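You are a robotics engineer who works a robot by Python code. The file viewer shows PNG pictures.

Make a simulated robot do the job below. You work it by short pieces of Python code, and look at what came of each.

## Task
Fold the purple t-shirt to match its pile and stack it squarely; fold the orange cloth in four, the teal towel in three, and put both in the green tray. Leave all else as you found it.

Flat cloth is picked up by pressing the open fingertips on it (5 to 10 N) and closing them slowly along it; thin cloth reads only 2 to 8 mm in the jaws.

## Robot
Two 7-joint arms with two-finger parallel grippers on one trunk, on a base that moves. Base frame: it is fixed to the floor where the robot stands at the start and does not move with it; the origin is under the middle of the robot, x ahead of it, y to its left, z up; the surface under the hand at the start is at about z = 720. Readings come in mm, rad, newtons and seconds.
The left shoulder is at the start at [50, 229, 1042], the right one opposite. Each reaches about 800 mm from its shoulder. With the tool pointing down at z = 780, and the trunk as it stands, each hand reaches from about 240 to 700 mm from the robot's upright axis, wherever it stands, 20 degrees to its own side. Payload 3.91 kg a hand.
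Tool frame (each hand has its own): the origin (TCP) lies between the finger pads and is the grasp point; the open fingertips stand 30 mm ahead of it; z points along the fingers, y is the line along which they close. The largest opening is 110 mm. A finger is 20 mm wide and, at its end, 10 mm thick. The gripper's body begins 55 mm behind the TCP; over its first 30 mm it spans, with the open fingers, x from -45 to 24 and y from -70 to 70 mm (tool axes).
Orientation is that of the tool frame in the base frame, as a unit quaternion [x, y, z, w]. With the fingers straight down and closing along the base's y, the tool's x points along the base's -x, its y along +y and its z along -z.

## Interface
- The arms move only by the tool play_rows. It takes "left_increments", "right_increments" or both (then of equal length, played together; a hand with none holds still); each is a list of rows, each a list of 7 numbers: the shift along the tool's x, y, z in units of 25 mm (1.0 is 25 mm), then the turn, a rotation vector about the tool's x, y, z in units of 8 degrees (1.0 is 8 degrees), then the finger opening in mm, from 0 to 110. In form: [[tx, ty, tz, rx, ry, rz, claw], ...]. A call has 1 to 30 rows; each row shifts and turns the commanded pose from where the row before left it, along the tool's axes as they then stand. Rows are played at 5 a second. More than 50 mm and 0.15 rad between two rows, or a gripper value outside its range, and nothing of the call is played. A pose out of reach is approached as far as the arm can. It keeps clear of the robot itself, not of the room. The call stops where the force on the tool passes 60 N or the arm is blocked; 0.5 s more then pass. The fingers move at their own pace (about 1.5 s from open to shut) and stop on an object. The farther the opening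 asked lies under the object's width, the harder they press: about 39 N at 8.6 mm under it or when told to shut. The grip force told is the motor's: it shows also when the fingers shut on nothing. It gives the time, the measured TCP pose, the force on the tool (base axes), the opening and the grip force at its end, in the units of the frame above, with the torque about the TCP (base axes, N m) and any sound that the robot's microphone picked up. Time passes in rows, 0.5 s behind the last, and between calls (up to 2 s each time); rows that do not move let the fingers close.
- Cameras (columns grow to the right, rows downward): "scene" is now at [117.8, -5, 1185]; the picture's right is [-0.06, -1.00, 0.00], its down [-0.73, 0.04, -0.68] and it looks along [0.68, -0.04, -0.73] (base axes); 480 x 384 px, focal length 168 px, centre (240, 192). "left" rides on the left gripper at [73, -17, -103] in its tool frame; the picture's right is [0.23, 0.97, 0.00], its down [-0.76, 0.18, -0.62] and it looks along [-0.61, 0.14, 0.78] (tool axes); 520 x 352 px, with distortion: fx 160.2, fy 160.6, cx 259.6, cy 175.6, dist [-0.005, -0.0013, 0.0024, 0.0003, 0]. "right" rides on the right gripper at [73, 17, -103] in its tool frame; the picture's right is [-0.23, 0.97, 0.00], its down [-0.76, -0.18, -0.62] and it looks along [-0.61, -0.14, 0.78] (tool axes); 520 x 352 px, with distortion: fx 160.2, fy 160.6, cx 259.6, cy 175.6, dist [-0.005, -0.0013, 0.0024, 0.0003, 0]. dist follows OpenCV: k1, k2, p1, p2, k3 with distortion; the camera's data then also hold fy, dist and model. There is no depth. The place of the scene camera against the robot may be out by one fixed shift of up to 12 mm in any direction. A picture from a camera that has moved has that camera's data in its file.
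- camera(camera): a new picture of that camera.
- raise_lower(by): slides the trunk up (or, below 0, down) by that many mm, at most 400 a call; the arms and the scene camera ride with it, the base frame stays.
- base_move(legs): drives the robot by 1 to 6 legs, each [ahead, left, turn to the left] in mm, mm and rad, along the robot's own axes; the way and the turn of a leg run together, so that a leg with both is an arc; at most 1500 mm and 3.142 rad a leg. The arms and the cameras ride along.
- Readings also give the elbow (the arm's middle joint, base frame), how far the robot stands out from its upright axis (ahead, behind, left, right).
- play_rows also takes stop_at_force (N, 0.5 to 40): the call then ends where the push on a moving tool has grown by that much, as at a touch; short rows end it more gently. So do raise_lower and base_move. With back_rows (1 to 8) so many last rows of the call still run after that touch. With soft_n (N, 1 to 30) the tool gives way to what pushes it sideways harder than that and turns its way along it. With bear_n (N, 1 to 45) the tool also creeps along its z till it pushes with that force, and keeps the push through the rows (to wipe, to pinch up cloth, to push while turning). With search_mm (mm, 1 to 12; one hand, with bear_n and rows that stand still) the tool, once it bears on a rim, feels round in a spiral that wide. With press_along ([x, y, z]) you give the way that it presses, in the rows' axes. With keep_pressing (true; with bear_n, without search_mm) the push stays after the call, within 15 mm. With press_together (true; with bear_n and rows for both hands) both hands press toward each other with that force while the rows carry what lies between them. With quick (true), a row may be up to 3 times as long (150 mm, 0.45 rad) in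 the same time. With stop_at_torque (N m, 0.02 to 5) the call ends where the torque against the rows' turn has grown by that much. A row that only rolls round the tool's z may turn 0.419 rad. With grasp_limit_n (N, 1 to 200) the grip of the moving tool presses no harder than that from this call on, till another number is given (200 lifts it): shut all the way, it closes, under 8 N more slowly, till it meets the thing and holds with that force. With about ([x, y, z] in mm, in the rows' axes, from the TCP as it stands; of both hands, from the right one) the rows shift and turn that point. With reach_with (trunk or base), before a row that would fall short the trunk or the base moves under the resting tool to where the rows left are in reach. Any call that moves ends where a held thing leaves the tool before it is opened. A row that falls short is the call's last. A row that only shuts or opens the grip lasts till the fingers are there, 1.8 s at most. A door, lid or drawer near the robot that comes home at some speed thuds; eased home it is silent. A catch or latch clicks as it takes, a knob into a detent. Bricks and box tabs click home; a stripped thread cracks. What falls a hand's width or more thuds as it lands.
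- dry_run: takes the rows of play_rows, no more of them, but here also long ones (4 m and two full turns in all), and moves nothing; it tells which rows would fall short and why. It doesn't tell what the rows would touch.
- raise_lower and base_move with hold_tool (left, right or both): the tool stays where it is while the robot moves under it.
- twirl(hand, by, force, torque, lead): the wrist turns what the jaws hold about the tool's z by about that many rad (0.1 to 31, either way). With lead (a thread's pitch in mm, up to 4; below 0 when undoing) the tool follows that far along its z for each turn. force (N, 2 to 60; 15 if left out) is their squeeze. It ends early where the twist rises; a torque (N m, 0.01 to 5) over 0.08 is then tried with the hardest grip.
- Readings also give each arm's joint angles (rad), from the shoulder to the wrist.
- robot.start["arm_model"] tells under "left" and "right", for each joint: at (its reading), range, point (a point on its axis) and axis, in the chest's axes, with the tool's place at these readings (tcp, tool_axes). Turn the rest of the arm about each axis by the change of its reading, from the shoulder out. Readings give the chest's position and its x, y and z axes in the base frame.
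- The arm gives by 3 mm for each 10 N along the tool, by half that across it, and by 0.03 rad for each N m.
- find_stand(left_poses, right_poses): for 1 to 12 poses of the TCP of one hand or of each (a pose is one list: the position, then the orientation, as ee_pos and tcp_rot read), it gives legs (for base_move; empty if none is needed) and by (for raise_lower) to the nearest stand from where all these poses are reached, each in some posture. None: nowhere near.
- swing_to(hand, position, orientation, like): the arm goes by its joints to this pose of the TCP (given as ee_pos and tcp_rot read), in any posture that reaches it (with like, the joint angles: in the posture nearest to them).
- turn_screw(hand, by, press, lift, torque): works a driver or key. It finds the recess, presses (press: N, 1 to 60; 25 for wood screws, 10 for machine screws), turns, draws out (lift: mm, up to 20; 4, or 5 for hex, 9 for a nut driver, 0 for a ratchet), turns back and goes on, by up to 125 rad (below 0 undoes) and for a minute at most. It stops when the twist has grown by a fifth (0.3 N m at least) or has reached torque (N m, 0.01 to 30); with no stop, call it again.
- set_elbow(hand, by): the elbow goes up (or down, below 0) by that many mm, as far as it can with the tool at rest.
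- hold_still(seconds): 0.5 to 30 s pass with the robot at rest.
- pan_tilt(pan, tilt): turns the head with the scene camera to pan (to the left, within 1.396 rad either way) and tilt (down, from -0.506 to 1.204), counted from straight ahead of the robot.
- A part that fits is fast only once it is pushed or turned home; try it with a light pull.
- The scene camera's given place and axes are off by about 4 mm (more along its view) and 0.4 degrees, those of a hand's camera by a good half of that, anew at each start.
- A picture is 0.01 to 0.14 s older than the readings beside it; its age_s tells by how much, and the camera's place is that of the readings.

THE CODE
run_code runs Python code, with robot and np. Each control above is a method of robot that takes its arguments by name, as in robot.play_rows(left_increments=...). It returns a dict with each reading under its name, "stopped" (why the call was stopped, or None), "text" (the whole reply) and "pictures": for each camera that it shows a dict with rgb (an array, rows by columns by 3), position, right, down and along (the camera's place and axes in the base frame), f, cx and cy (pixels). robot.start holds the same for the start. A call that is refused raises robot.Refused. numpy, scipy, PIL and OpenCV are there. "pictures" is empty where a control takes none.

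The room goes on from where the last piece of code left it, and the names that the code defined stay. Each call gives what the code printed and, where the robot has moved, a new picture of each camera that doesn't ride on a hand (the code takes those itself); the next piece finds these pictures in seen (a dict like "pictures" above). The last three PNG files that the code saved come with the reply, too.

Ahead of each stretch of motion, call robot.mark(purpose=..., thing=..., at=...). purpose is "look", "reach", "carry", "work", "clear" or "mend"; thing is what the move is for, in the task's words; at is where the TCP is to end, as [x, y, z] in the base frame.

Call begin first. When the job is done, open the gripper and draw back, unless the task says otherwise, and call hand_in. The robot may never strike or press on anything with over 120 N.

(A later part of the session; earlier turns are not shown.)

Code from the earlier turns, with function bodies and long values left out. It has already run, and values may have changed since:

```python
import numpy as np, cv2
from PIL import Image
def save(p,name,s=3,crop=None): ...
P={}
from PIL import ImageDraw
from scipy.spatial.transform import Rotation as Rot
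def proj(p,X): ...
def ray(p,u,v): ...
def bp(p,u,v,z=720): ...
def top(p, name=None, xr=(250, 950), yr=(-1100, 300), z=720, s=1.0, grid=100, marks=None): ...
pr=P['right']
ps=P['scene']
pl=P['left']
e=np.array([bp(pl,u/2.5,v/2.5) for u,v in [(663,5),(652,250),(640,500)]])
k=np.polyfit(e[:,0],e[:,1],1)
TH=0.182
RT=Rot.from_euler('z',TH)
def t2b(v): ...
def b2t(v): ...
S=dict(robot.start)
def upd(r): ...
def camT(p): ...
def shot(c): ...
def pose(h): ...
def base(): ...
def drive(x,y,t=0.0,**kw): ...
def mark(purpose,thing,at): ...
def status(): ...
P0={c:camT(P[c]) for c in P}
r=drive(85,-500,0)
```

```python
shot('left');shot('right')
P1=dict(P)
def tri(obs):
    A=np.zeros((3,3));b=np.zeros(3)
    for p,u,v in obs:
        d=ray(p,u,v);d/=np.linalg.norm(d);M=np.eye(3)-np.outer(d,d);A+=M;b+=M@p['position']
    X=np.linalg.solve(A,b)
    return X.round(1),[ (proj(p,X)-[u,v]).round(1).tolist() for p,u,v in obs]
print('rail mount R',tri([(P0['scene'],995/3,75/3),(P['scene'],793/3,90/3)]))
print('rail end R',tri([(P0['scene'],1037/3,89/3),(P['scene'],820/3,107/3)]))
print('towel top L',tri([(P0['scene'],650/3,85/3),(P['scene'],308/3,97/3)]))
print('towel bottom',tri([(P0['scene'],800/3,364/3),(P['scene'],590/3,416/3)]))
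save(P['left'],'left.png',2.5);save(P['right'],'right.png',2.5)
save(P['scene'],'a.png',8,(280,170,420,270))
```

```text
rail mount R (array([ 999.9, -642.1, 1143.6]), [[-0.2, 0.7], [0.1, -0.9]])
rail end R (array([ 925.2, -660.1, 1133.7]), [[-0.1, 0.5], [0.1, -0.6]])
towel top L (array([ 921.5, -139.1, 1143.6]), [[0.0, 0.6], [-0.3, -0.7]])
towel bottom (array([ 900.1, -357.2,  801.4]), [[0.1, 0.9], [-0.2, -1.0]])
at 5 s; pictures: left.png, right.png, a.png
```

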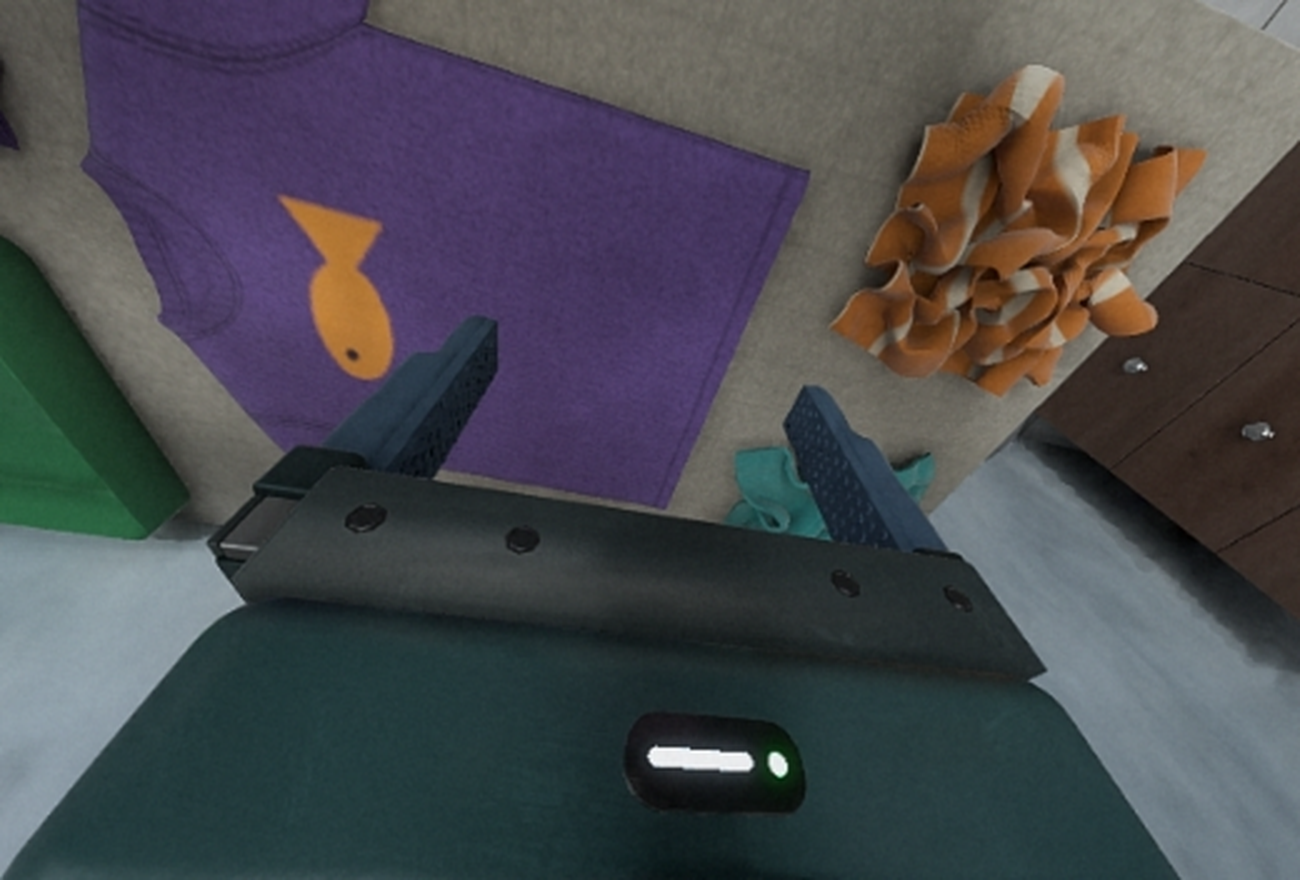

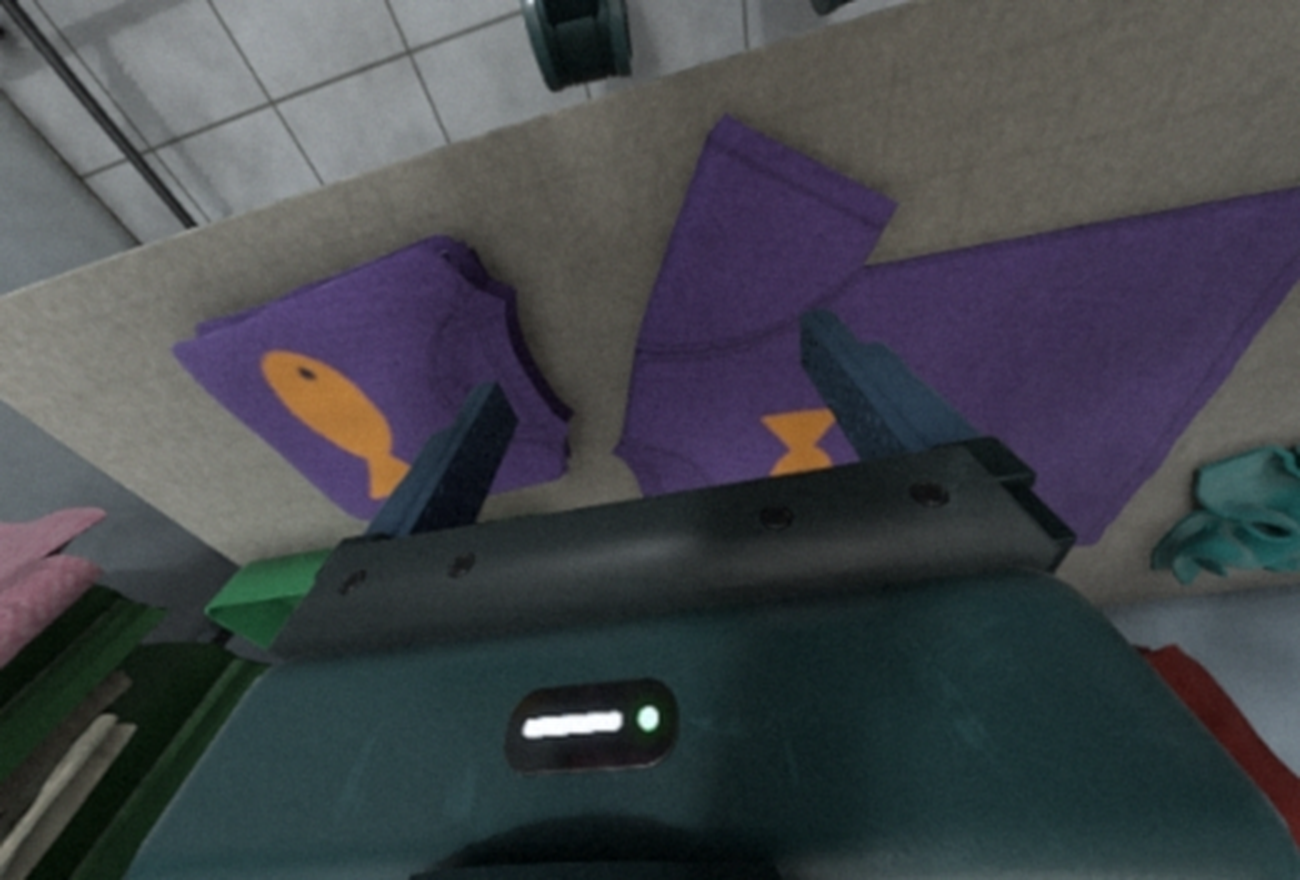

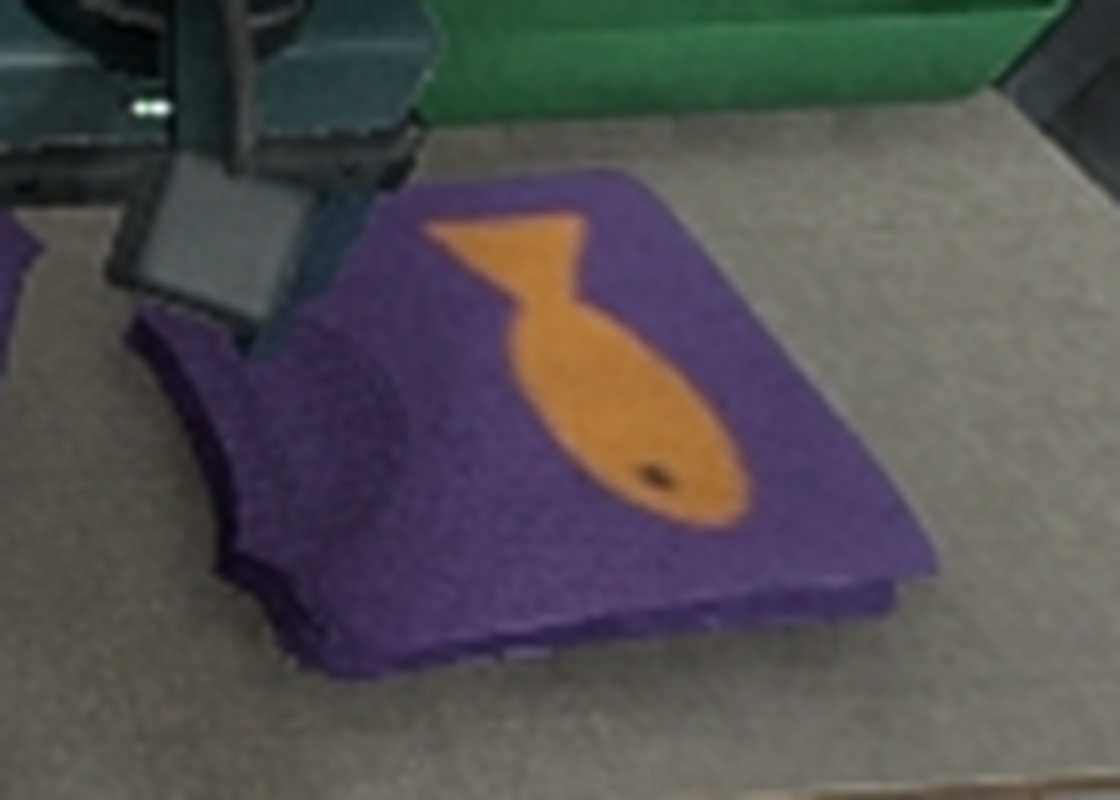

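```python
sc=P1['scene'];rc=P1['right'];lc=P1['left']
def a8(u,v): return (280+u/8,170+v/8)
print('eye',tri([(sc,*a8(655,475)),(rc,307/2.5,373/2.5)]))
print('corner near right',tri([(sc,*a8(938,570)),(rc,174/2.5,349/2.5)]))
print('tail tip r',tri([(sc,*a8(585,215)),(rc,372/2.5,498/2.5)]))
print('lower corner',tri([(sc,*a8(893,607)),(rc,198/2.5,325/2.5)]))
print('sleeve tip',tri([(sc,774/3,800/3),(rc,726/2.5,115/2.5)]))
print('sleeve tip2',tri([(sc,664/3,735/3),(rc,897/2.5,204/2.5)]))
print('neck',tri([(sc,854/3,606/3),(rc,614/2.5,452/2.5),(lc,82/2.5,165/2.5)]))
print('hem near',tri([(sc,388/3,710/3),(lc,809/2.5,172/2.5)]))
print('eye flat',tri([(sc,716/3,540/3),(lc,352/2.5,354/2.5)]))
top(lc,'t2.png',xr=(330,1000),yr=(-850,150),s=1.5)
top(rc,'t3.png',xr=(330,700),yr=(-1050,-650),s=3,z=745,grid=50)
top(sc,'t1.png',xr=(330,700),yr=(-1050,-650),s=3,z=745,grid=50)
```

```text
eye (array([ 428.8, -874.1,  751.1]), [[-1.2, 1.6], [-1.7, 2.7]])
corner near right (array([ 391.3, -961. ,  742.5]), [[-0.9, 1.4], [-1.3, 2.4]])
tail tip r (array([ 580.5, -950.1,  716.7]), [[-0.0, 1.1], [0.1, 1.7]])
lower corner (array([ 383.2, -945.6,  730.3]), [[-1.4, 1.8], [-2.1, 3.0]])
sleeve tip (array([ 349.9, -561.6,  748.7]), [[-0.7, -0.6], [-1.5, -1.1]])
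sleeve tip2 (array([ 412.6, -470.5,  746.1]), [[0.0, 0.1], [0.1, 0.1]])
neck (array([ 572. , -687.8,  721.7]), [[-1.0, 0.3], [-1.3, 0.9], [-0.1, -0.4]])
hem near (array([ 466.3, -185.5,  722. ]), [[-2.0, 0.6], [-3.1, 0.9]])
eye flat (array([ 693.3, -532.6,  721.9]), [[-0.3, 0.8], [-0.9, 1.1]])
at 5 s; pictures: t2.png, t3.png, t1.png
```

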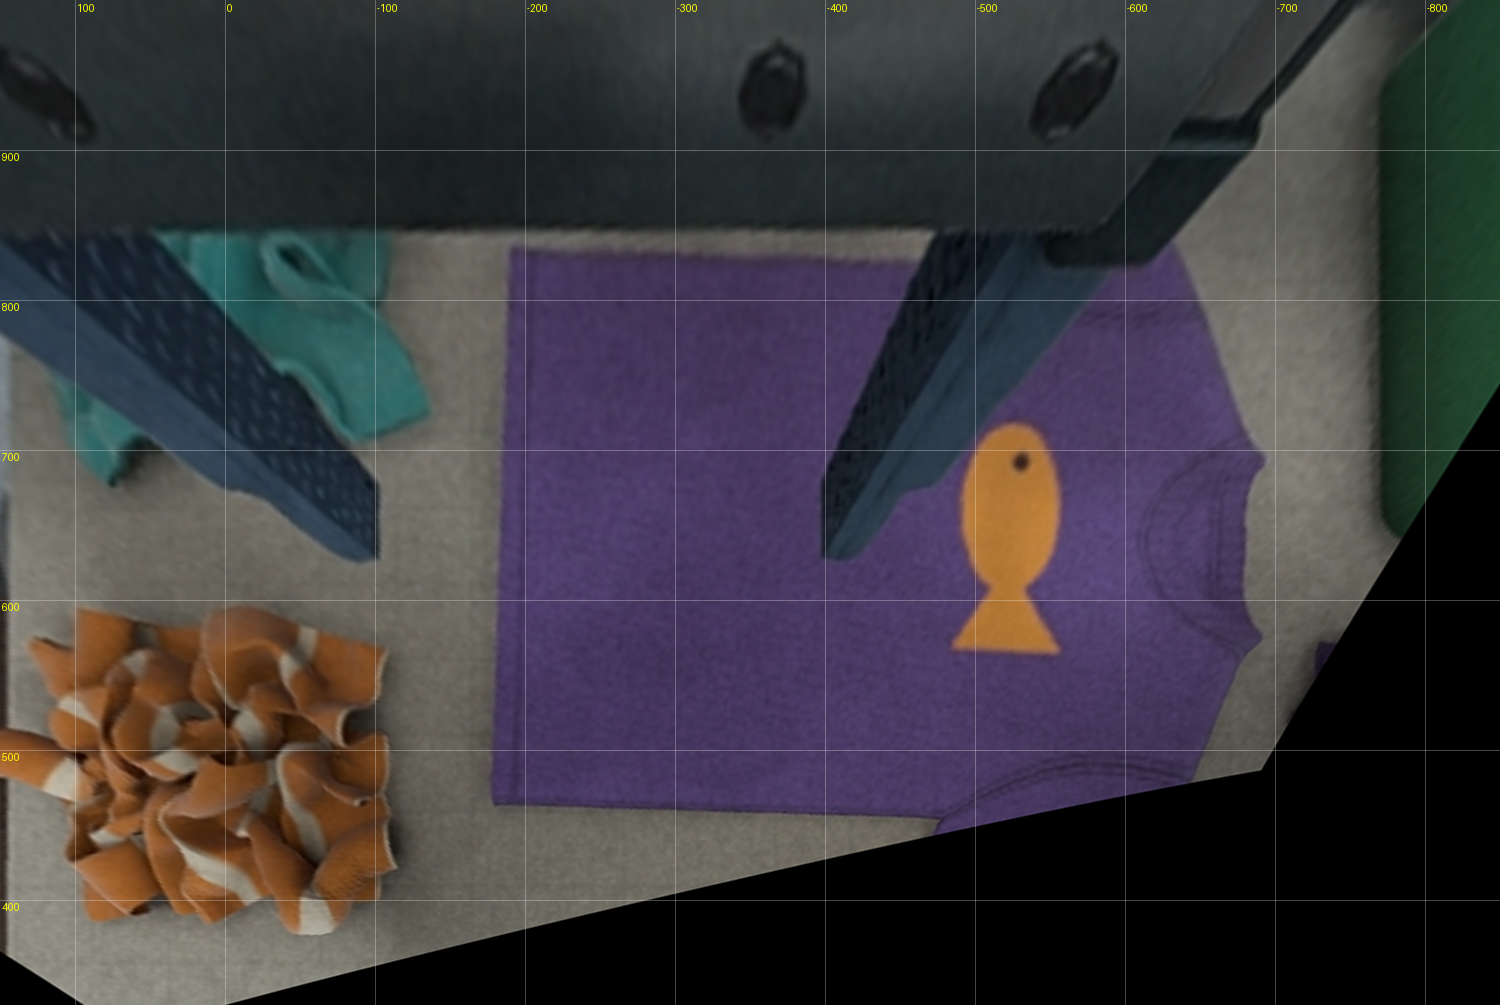

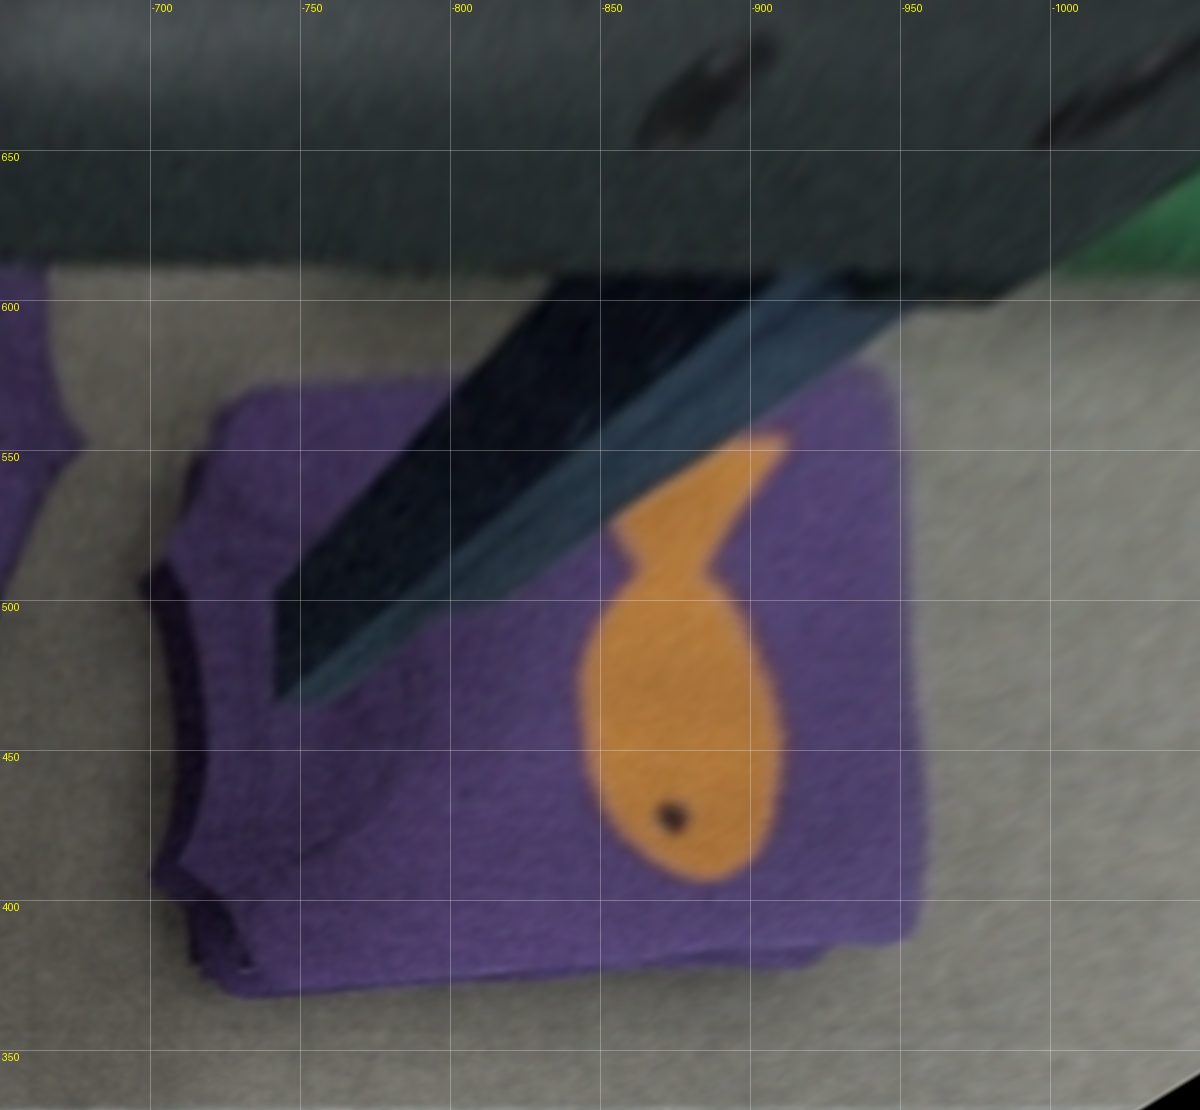

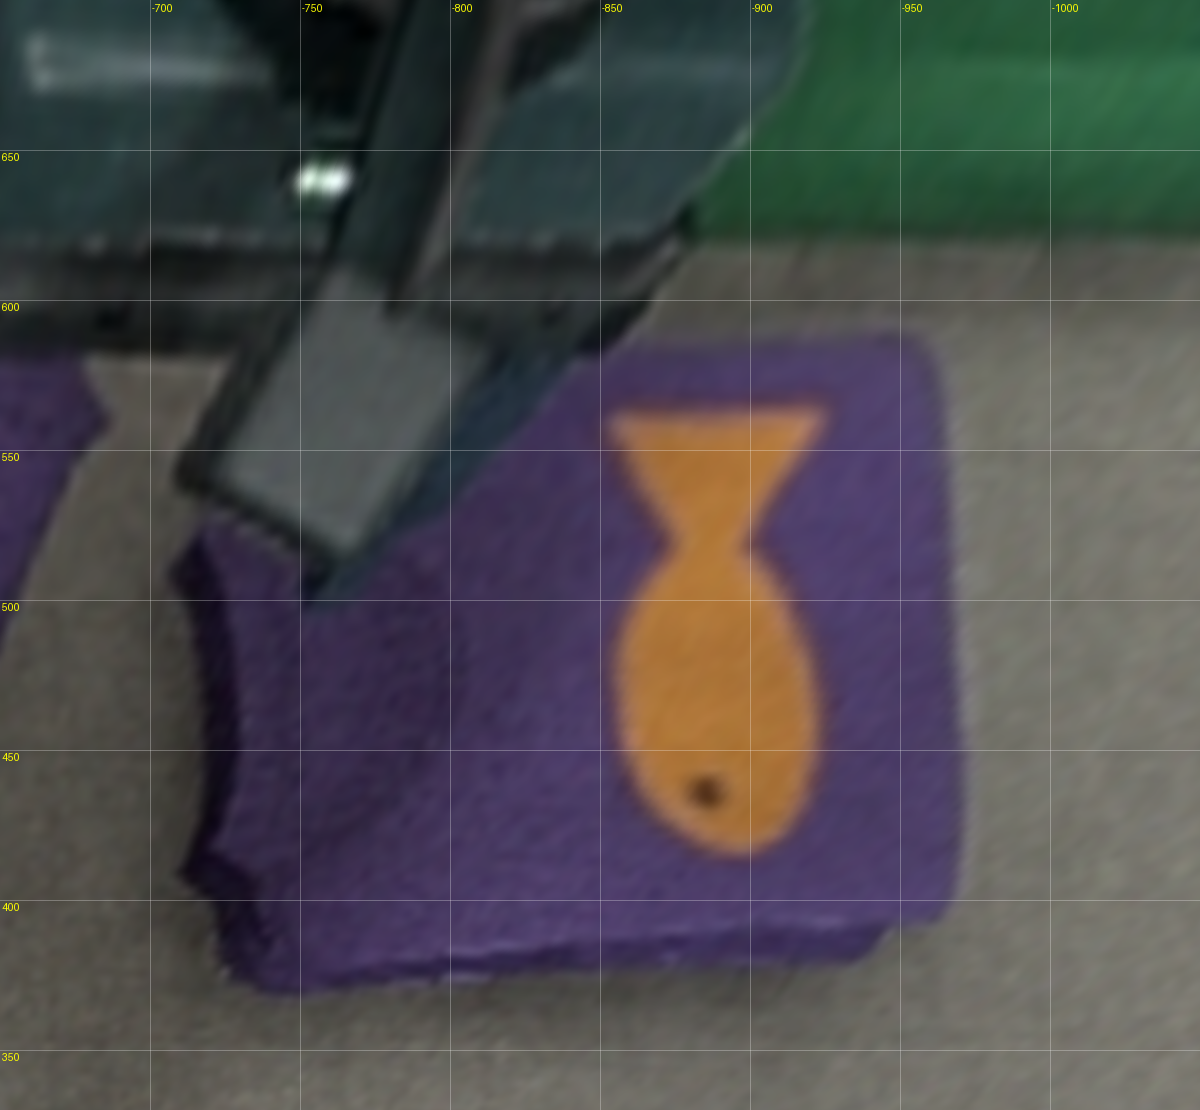

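```python
from scipy.interpolate import PchipInterpolator, CubicSpline
R0=Rot.from_matrix(np.diag([-1.,1,-1]))
def ori(yaw,lx=0,ly=0):
    return Rot.from_rotvec(np.radians([ly,-lx,0]))*Rot.from_euler('z',yaw,degrees=True)*R0
YAW={'left':0.,'right':0.}
def params(h):
    p,R=pose(h); z=R.apply([0,0,1]); ax=np.cross([0,0,-1],z); n=np.linalg.norm(ax)
    rv=ax/n*np.arctan2(n,-z[2]) if n>1e-9 else np.zeros(3)
    yaw=(Rot.from_rotvec(rv).inv()*R*R0.inv()).as_rotvec()[2]; yaw=np.degrees(yaw)
    yaw+=360*np.round((YAW[h]-yaw)/360); YAW[h]=yaw
    return np.array([*p,yaw,-np.degrees(rv[1]),np.degrees(rv[0]),GRIP[h]])
GRIP={'left':110.,'right':110.}
# a waypoint: x,y,z,yaw,lean_x,lean_y,grip (table frame)
def traj(W,step=35,astep=6.5,ease=2,start=None,n=None):
    hs=list(W); A={h:np.array([(start[h] if start else params(h))]+[list(w) for w in W[h]],float) for h in hs}
    m=len(A[hs[0]]); c=np.zeros(m-1)
    for h in hs:
        for i in range(m-1):
            a,b=A[h][i],A[h][i+1]
            ang=np.degrees((ori(*a[3:6]).inv()*ori(*b[3:6])).magnitude()); ang=max(ang,abs(a[3]-b[3]))
            c[i]=max(c[i],np.linalg.norm(a[:3]-b[:3])/step,ang/astep,0.3)
    s=np.r_[0,np.cumsum(c)]; N=n or int(np.ceil(s[-1]+ease))
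    while True:
        k=np.arange(N)+.5; v=np.minimum(1,np.minimum(k,N-k)/max(ease,1e-6)); u=np.r_[0,np.cumsum(v)]; u=u/u[-1]*s[-1]
        T={h:PchipInterpolator(s,A[h])(u) for h in hs}
        ok=True
        for h in hs:
            for a,b in zip(T[h][:-1],T[h][1:]):
                if np.linalg.norm(a[:3]-b[:3])>49 or (ori(*a[3:6]).inv()*ori(*b[3:6])).magnitude()>0.147: ok=False
        if ok: return T
        N+=1
def rows_of(T):
    out=[]
    for a,b in zip(T[:-1],T[1:]):
        Ra,Rb=ori(*a[3:6]),ori(*b[3:6])
        out.append([*map(float,Ra.inv().apply(b[:3]-a[:3])/25),*map(float,np.degrees((Ra.inv()*Rb).as_rotvec())/8),float(np.clip(b[6],0,110))])
    return out
def dry(W,**kw):
    T=traj(W,**kw); N=len(next(iter(T.values())))-1
    idx=np.unique(np.round(np.linspace(0,N,min(N,30)+1)).astype(int))
    r=robot.dry_run(**{h+'_increments':rows_of(T[h][idx]) for h in T}); print('rows',N,'|',r['text']); return r
def play(T,**kw):
    R={h:rows_of(T[h]) for h in T}; N=len(next(iter(R.values()))); k=int(np.ceil(N/30)); 
    cut=np.round(np.linspace(0,N,k+1)).astype(int)
    for i0,i1 in zip(cut[:-1],cut[1:]):
        r=upd(robot.play_rows(**{h+'_increments':R[h][i0:i1] for h in R},**kw))
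        for h in T: GRIP[h]=float(T[h][i1][6]); YAW[h]=float(T[h][i1][3])
        if r.get('stopped'): break
    for h in T:
        e=pose(h)[0]-T[h][-1][:3]
        if np.linalg.norm(e)>4 and not kw.get('stop_at_force'): print(h,'off by',e.round(1))
    return r
def go(W,step=35,astep=6.5,ease=2,**kw): return play(traj(W,step,astep,ease),**kw)
W={'left':[[700,-215,830,-90,0,0,45],[753,-206,760,-90,0,0,45]],'right':[[690,-650,830,-90,0,0,45],[739,-652,760,-90,0,0,45]]}
dry(W)
def bpose(w): return [*map(float,t2b(w[:3])),*map(float,(RT*ori(*w[3:6])).as_quat())]
r=robot.find_stand(left_poses=[bpose([753,-206,748,-90,0,0]),bpose([780,-206,1150,-90,40,0]),bpose([400,-206,750,-90,30,0])],right_poses=[bpose([739,-652,748,-90,0,0]),bpose([780,-652,1150,-90,40,0]),bpose([400,-652,750,-90,30,0])])
print(r)
```

```text
rows 24 | left hand would fall short: row 23, 24 (row 23: the arm is stretched; short by 17.0 mm and 0.0 rad; no clear posture reaches the last pose from here; it does with the base 100.0 mm ahead and 0.0 to the left; it does with the tool turned by [0.436, -0.297, 0.0] rad about the base axes; with reach_with the robot looks for a place from which the rows are in reach)
right hand would fall short: row 23, 24 (row 23: joint 4 at its end (1 is at the shoulder); short by 4.0 mm and 0.0 rad; the last pose is in reach with the trunk moved by -100.0 mm; with reach_with the robot looks for a place from which the rows are in reach)
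{'stopped': None, 'text': 'legs: None\nby: None', 'legs': None, 'by': None, 'pictures': {}}
at 5 s; pictures: scene
```

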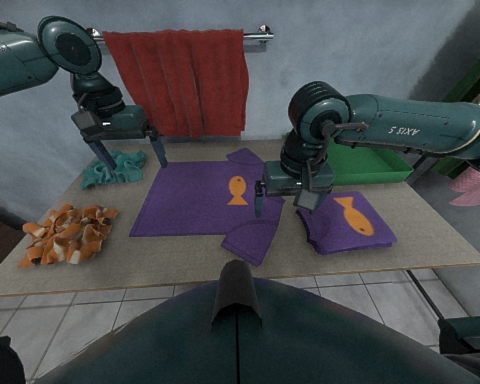

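```python
W={'left':[[590,-275,900,-90,0,0,45]],'right':[[575,-715,900,-90,0,0,45]]}
dry(W)
mark('reach','purple t-shirt',[575,-715,900])
go(W); status()
for c in('left','right','scene'): shot(c)
P2=dict(P)
save(P['left'],'left.png',2.5);save(P['right'],'right.png',2.5);save(P['scene'],'scene.png')
```

```text
rows 16 | every row is in reach
left [ 590.3 -275.7  899.1] z [-0.  0. -1.] y [ 1.  0. -0.] F [-0.1  0.1  0.1] w 46.7 gf 0.1 q [ 1.69  0.78 -1.6   1.58  1.66 -1.63 -0.76]
right [ 575.  -715.   899.7] z [ 0. -0. -1.] y [1. 0. 0.] F [-0.4 -0.3 -0.3] w 46.2 gf 0.1 q [ 1.62  0.76 -1.5   1.64 -1.52  1.67 -0.69]
base [ 8.48500e+01 -5.01948e+02 -7.00000e-03] chest [173.7, -480.2, 1043.0] clock 8.6
at 9 s; pictures: scene, left.png, right.png, scene.png
```

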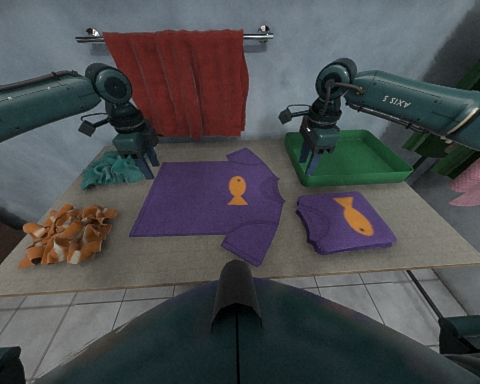

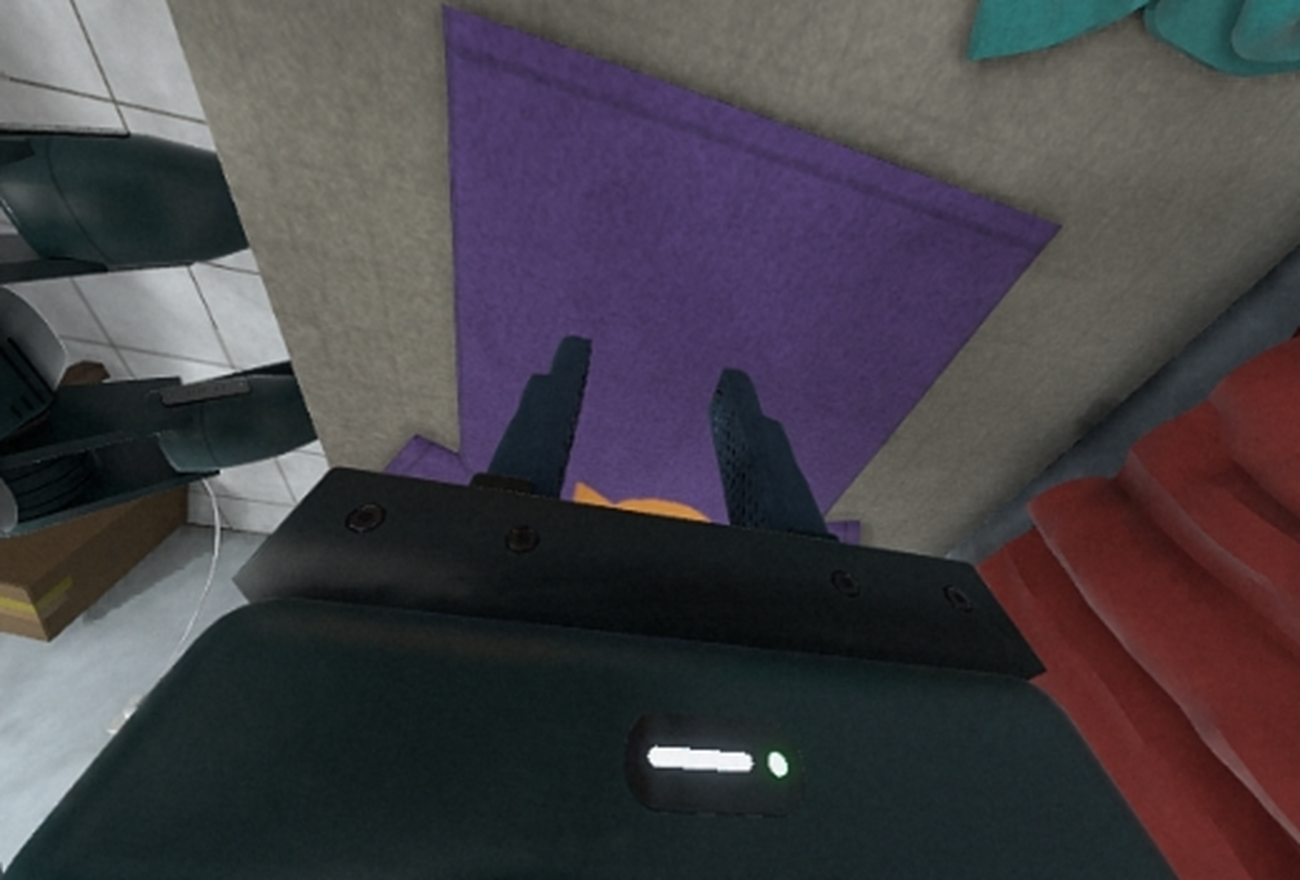

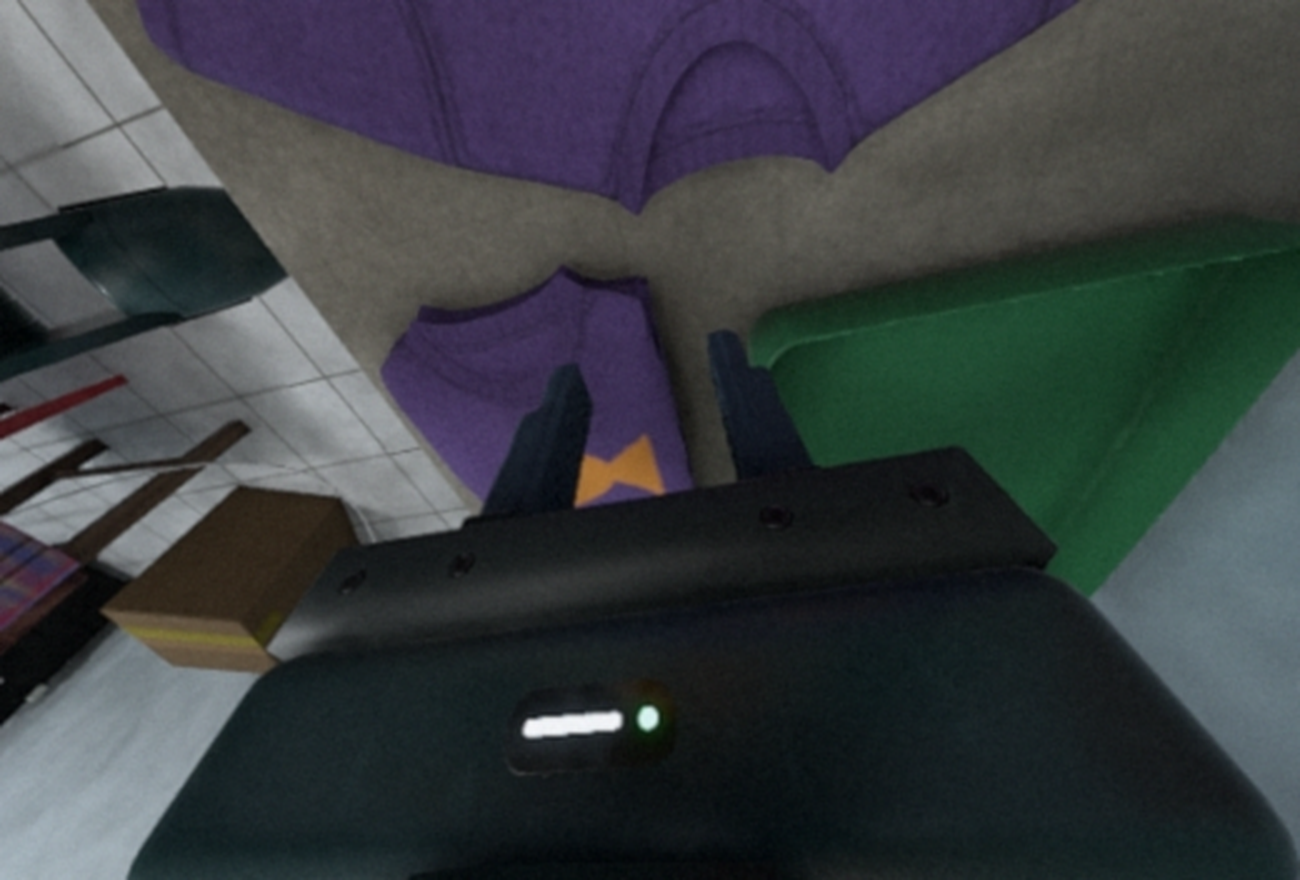

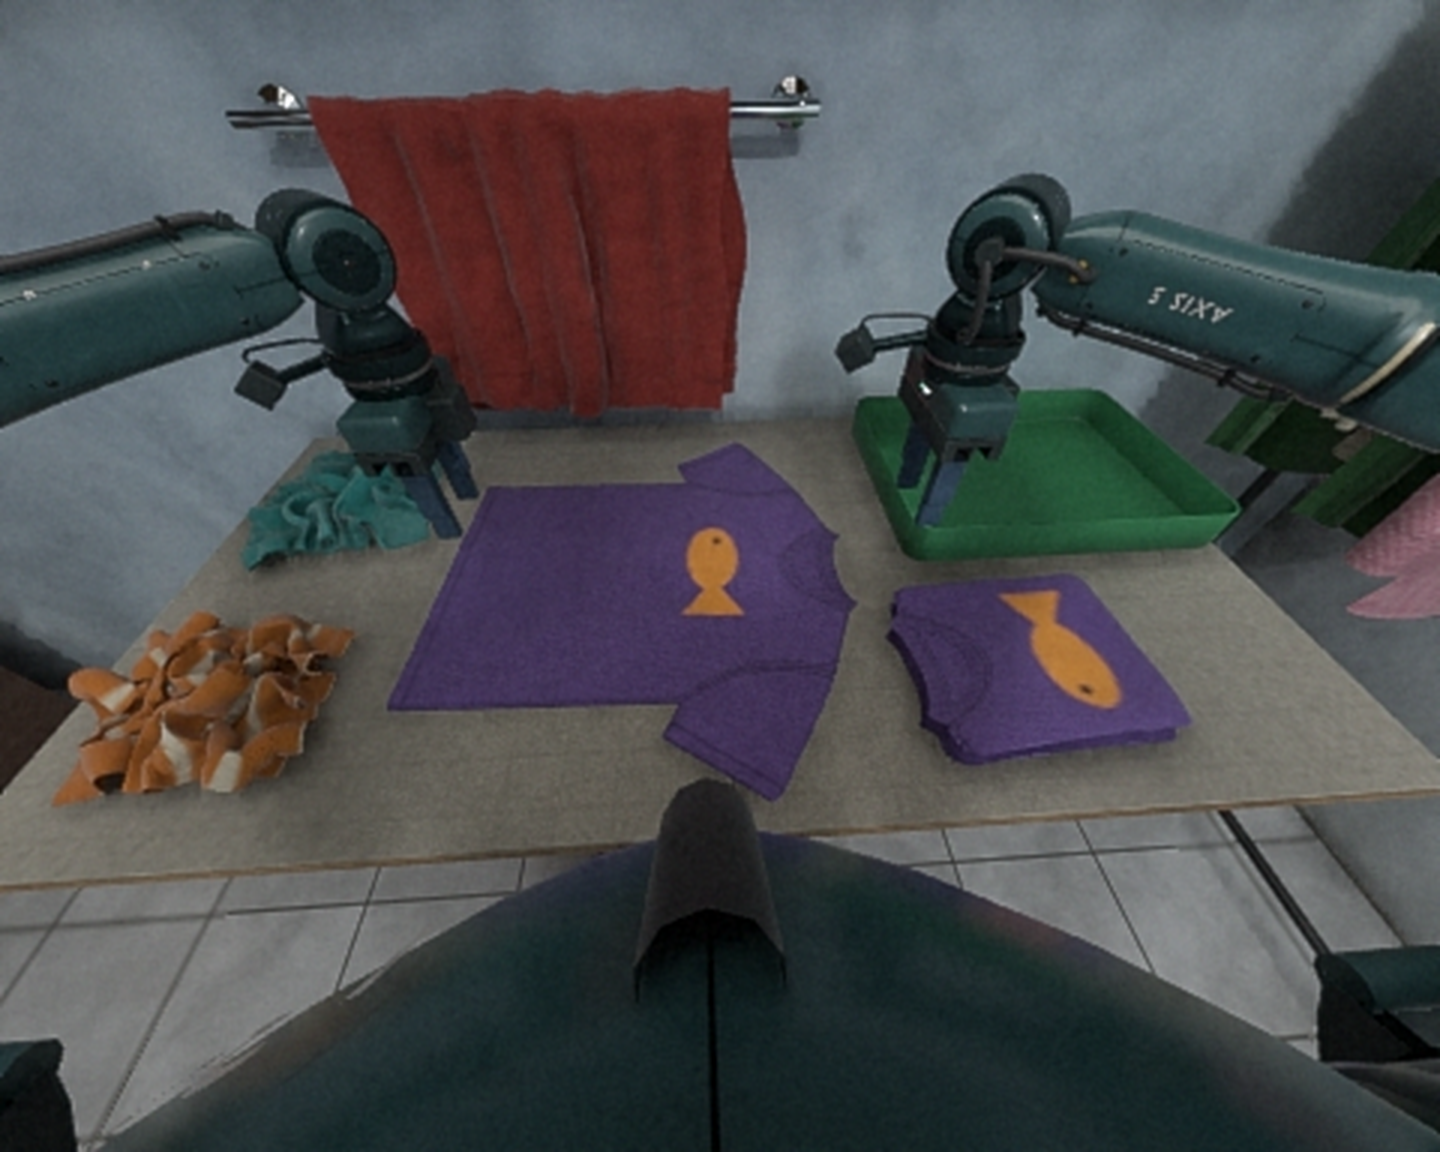

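```python
lc2,rc2,sc2=P2['left'],P2['right'],P2['scene']
def aty(p,u,v,y):
    d=ray(p,u,v); return (p['position']+d*(y-p['position'][1])/d[1]).round(0)
for nm,(u,v),ys in [('pelvis',(66,355),(-450,-502)),('pelvis2',(52,390),(-450,-502)),('R hip',(18,520),(-620,-680)),('R thigh',(160,415),(-600,-640)),('R thigh2',(215,475),(-640,-690)),('L thigh',(107,268),(-400,-440)),('L thigh',(127,133),(-320,-360))]:
    print(nm,[aty(lc2,u/2.5,v/2.5,y) for y in ys])
print('hem near',bp(lc2,443/2.5,5/2.5),bp(lc,809/2.5,172/2.5),bp(sc2,388/3,710/3))
print('hem far',bp(lc2,1061/2.5,227/2.5),bp(lc,665/2.5,508/2.5),bp(sc2,487/3,488/3))
print('neck near',bp(rc2,638/2.5,214/2.5),bp(rc,614/2.5,452/2.5),bp(lc,82/2.5,165/2.5),bp(sc2,857/3,604/3))
print('neck far',bp(rc2,833/2.5,172/2.5),bp(lc,160/2.5,319/2.5),bp(sc2,839/3,534/3))
top(sc2,'t1.png',xr=(300,1020),yr=(-1250,-100),s=1.3)
top(rc2,'t2.png',xr=(330,1000),yr=(-1100,-550),s=2,grid=50)
```

```text
pelvis [array([ 144., -450.,  711.]), array([  54., -502.,  650.])]
pelvis2 [array([ 177., -450.,  753.]), array([  93., -502.,  701.])]
R hip [array([  56., -620.,  760.]), array([ -19., -680.,  725.])]
R thigh [array([  63., -600.,  614.]), array([  11., -640.,  575.])]
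R thigh2 [array([ 141., -640.,  658.]), array([  92., -690.,  619.])]
L thigh [array([ 140., -400.,  647.]), array([  52., -440.,  576.])]
L thigh [array([  79., -320.,  522.]), array([ -89., -360.,  359.])]
hem near [ 463.66345436 -180.51052954  720.        ] [ 463.81207405 -180.16966947  720.        ] [ 469.55217018 -189.02637326  720.        ]
hem far [ 838.68965074 -192.61606733  720.        ] [ 831.96038167 -191.78408669  720.        ] [ 836.15074831 -196.33670593  720.        ]
neck near [ 575.96102993 -685.90278195  720.        ] [ 571.40778392 -684.69826798  720.        ] [ 573.13382341 -689.95828988  720.        ] [ 577.88320754 -697.11206831  720.        ]
neck far [ 693.71174617 -690.39733368  720.        ] [ 691.53369123 -691.61821344  720.        ] [ 702.14569214 -703.15633551  720.        ]
at 9 s; pictures: t1.png, t2.png
```

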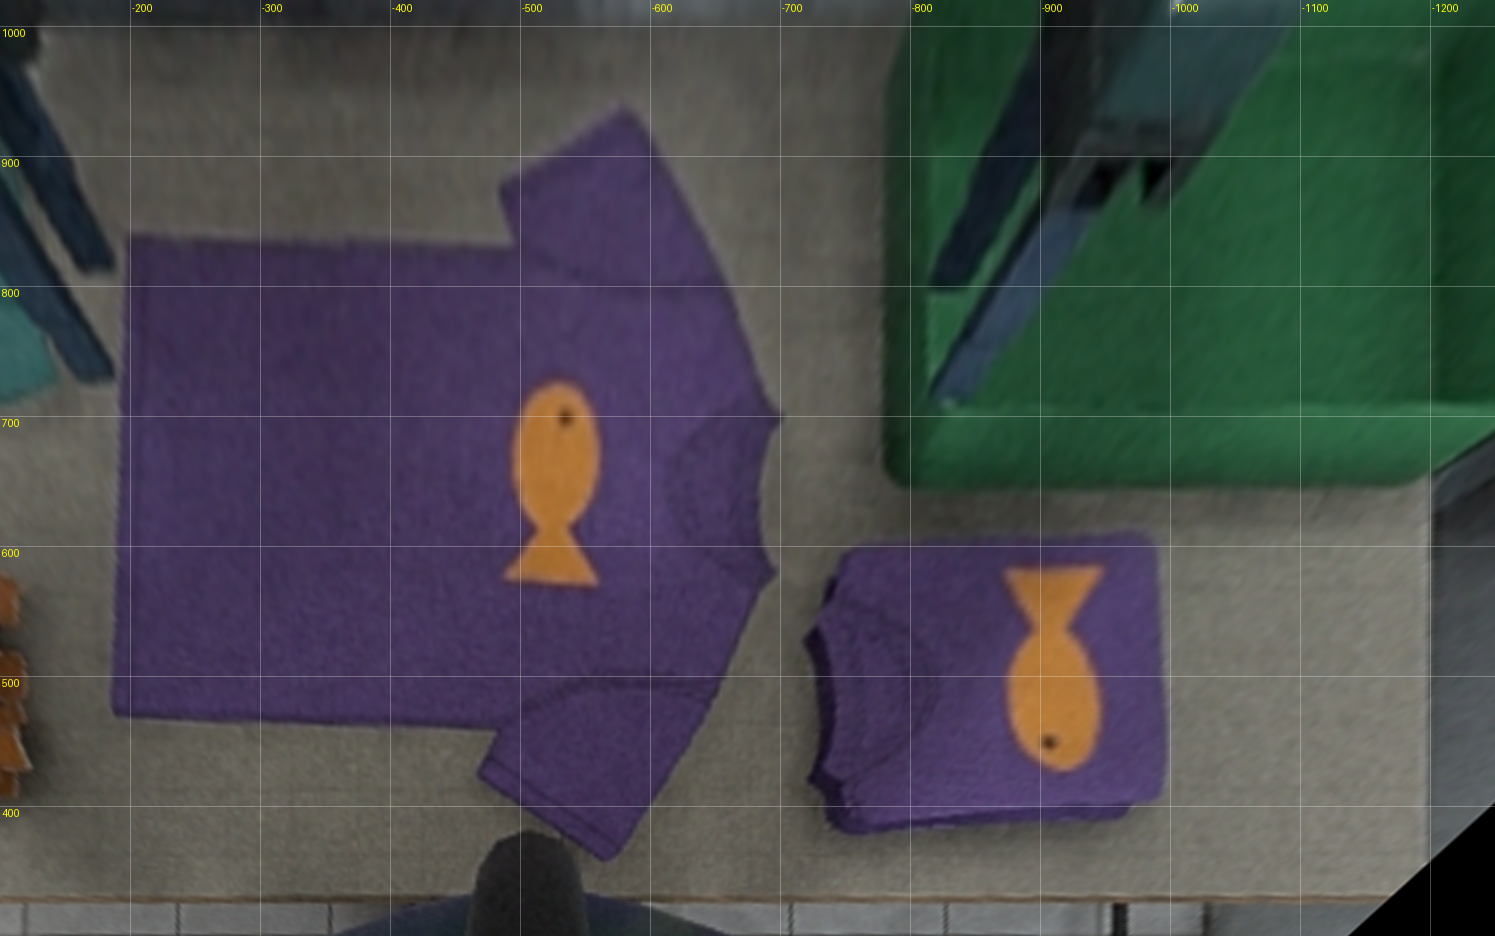

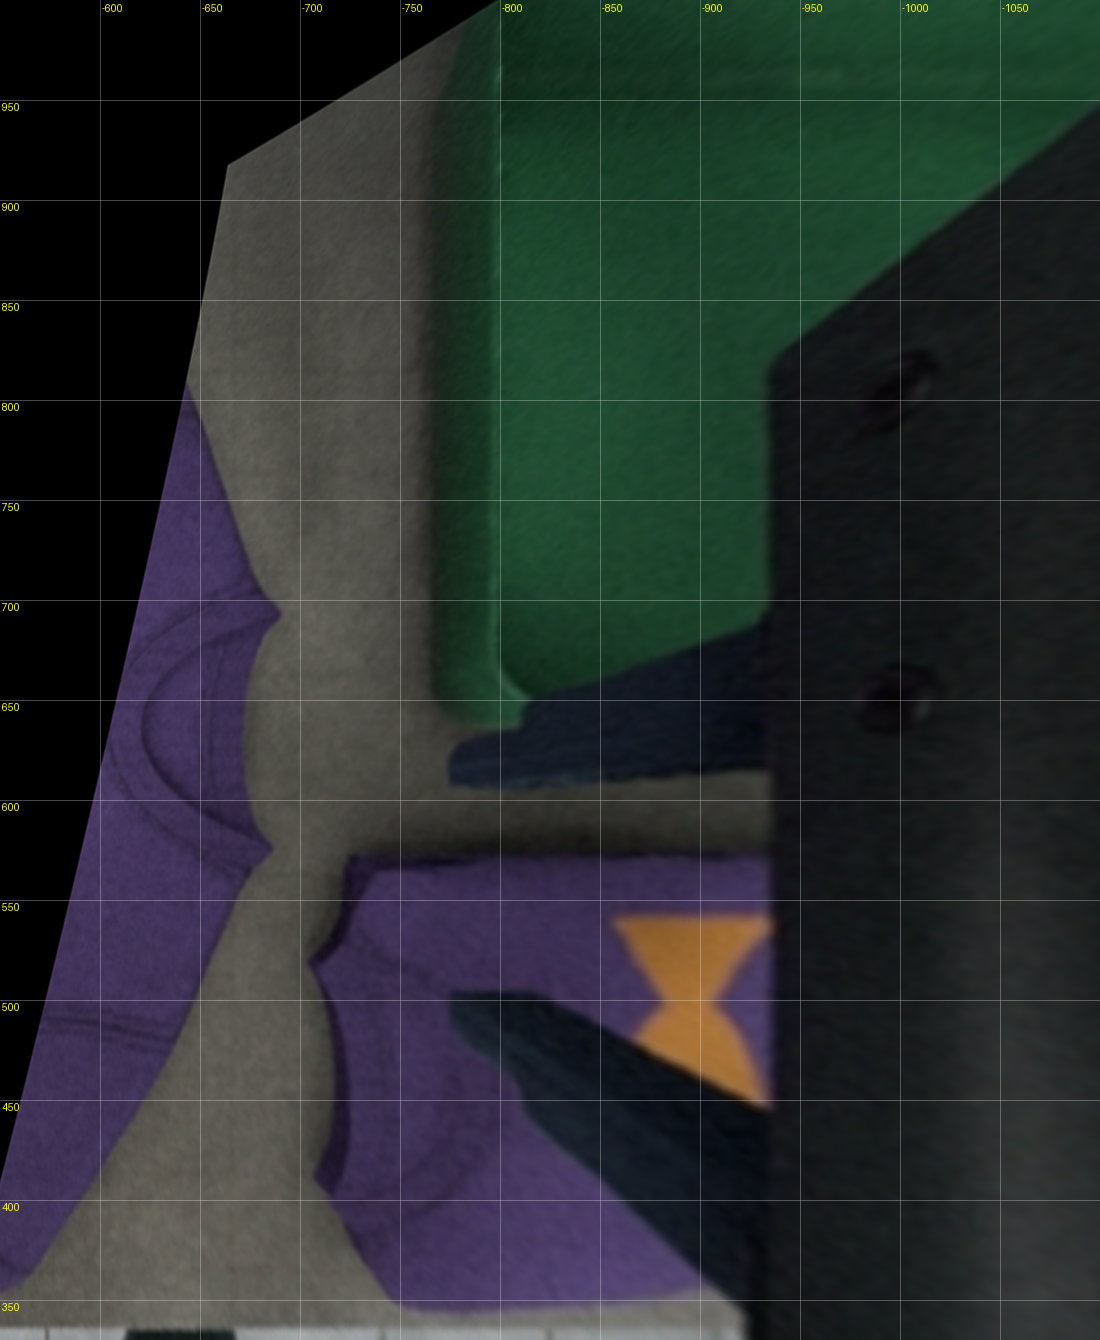

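```python
mark('reach','purple t-shirt',[738,-650,790])
drive(135,-430,0)
W={'left':[[745,-208,830,-90,0,0,45],[754,-208,790,-90,0,0,45]],'right':[[730,-648,830,-90,0,0,45],[739,-648,790,-90,0,0,45]]}
r=dry(W)
if 'every row' in r['text']: go(W)
status()
for c in('left','right','scene'): shot(c)
P3=dict(P)
def fingers(h,w=None):
    p,R=pose(h); w=S[h+'_grip_width'] if w is None else w
    return [p+R.apply([a,s*(w/2+b),30]) for s in(-1,1) for a in(-10,10) for b in (0,10)]
save(P['left'],'left.png',2.5)
top(P['left'],'t1.png',xr=(640,860),yr=(-330,-130),s=4,grid=20,z=723,marks=fingers('left'))
top(P['right'],'t2.png',xr=(600,860),yr=(-760,-560),s=4,grid=20,z=723,marks=fingers('right'))
```

```text
rows 7 | every row is in reach
left [ 753.5 -208.4  789.8] z [ 0.  0. -1.] y [1. 0. 0.] F [-0.2  0.1  0. ] w 46.7 gf 0.1 q [ 1.49  0.39 -1.65  0.83  1.59 -1.44 -1.13]
right [ 739.3 -647.8  790. ] z [-0.  0. -1.] y [ 1.  0. -0.] F [-0.  -0.2  0.4] w 46.2 gf 0.1 q [ 1.46  0.46 -1.56  0.97 -1.63  1.48 -1.06]
base [ 132.388 -431.489    0.   ] chest [209.6, -399.2, 1041.4] clock 12.0
at 12 s; pictures: scene, left.png, t1.png, t2.png
```

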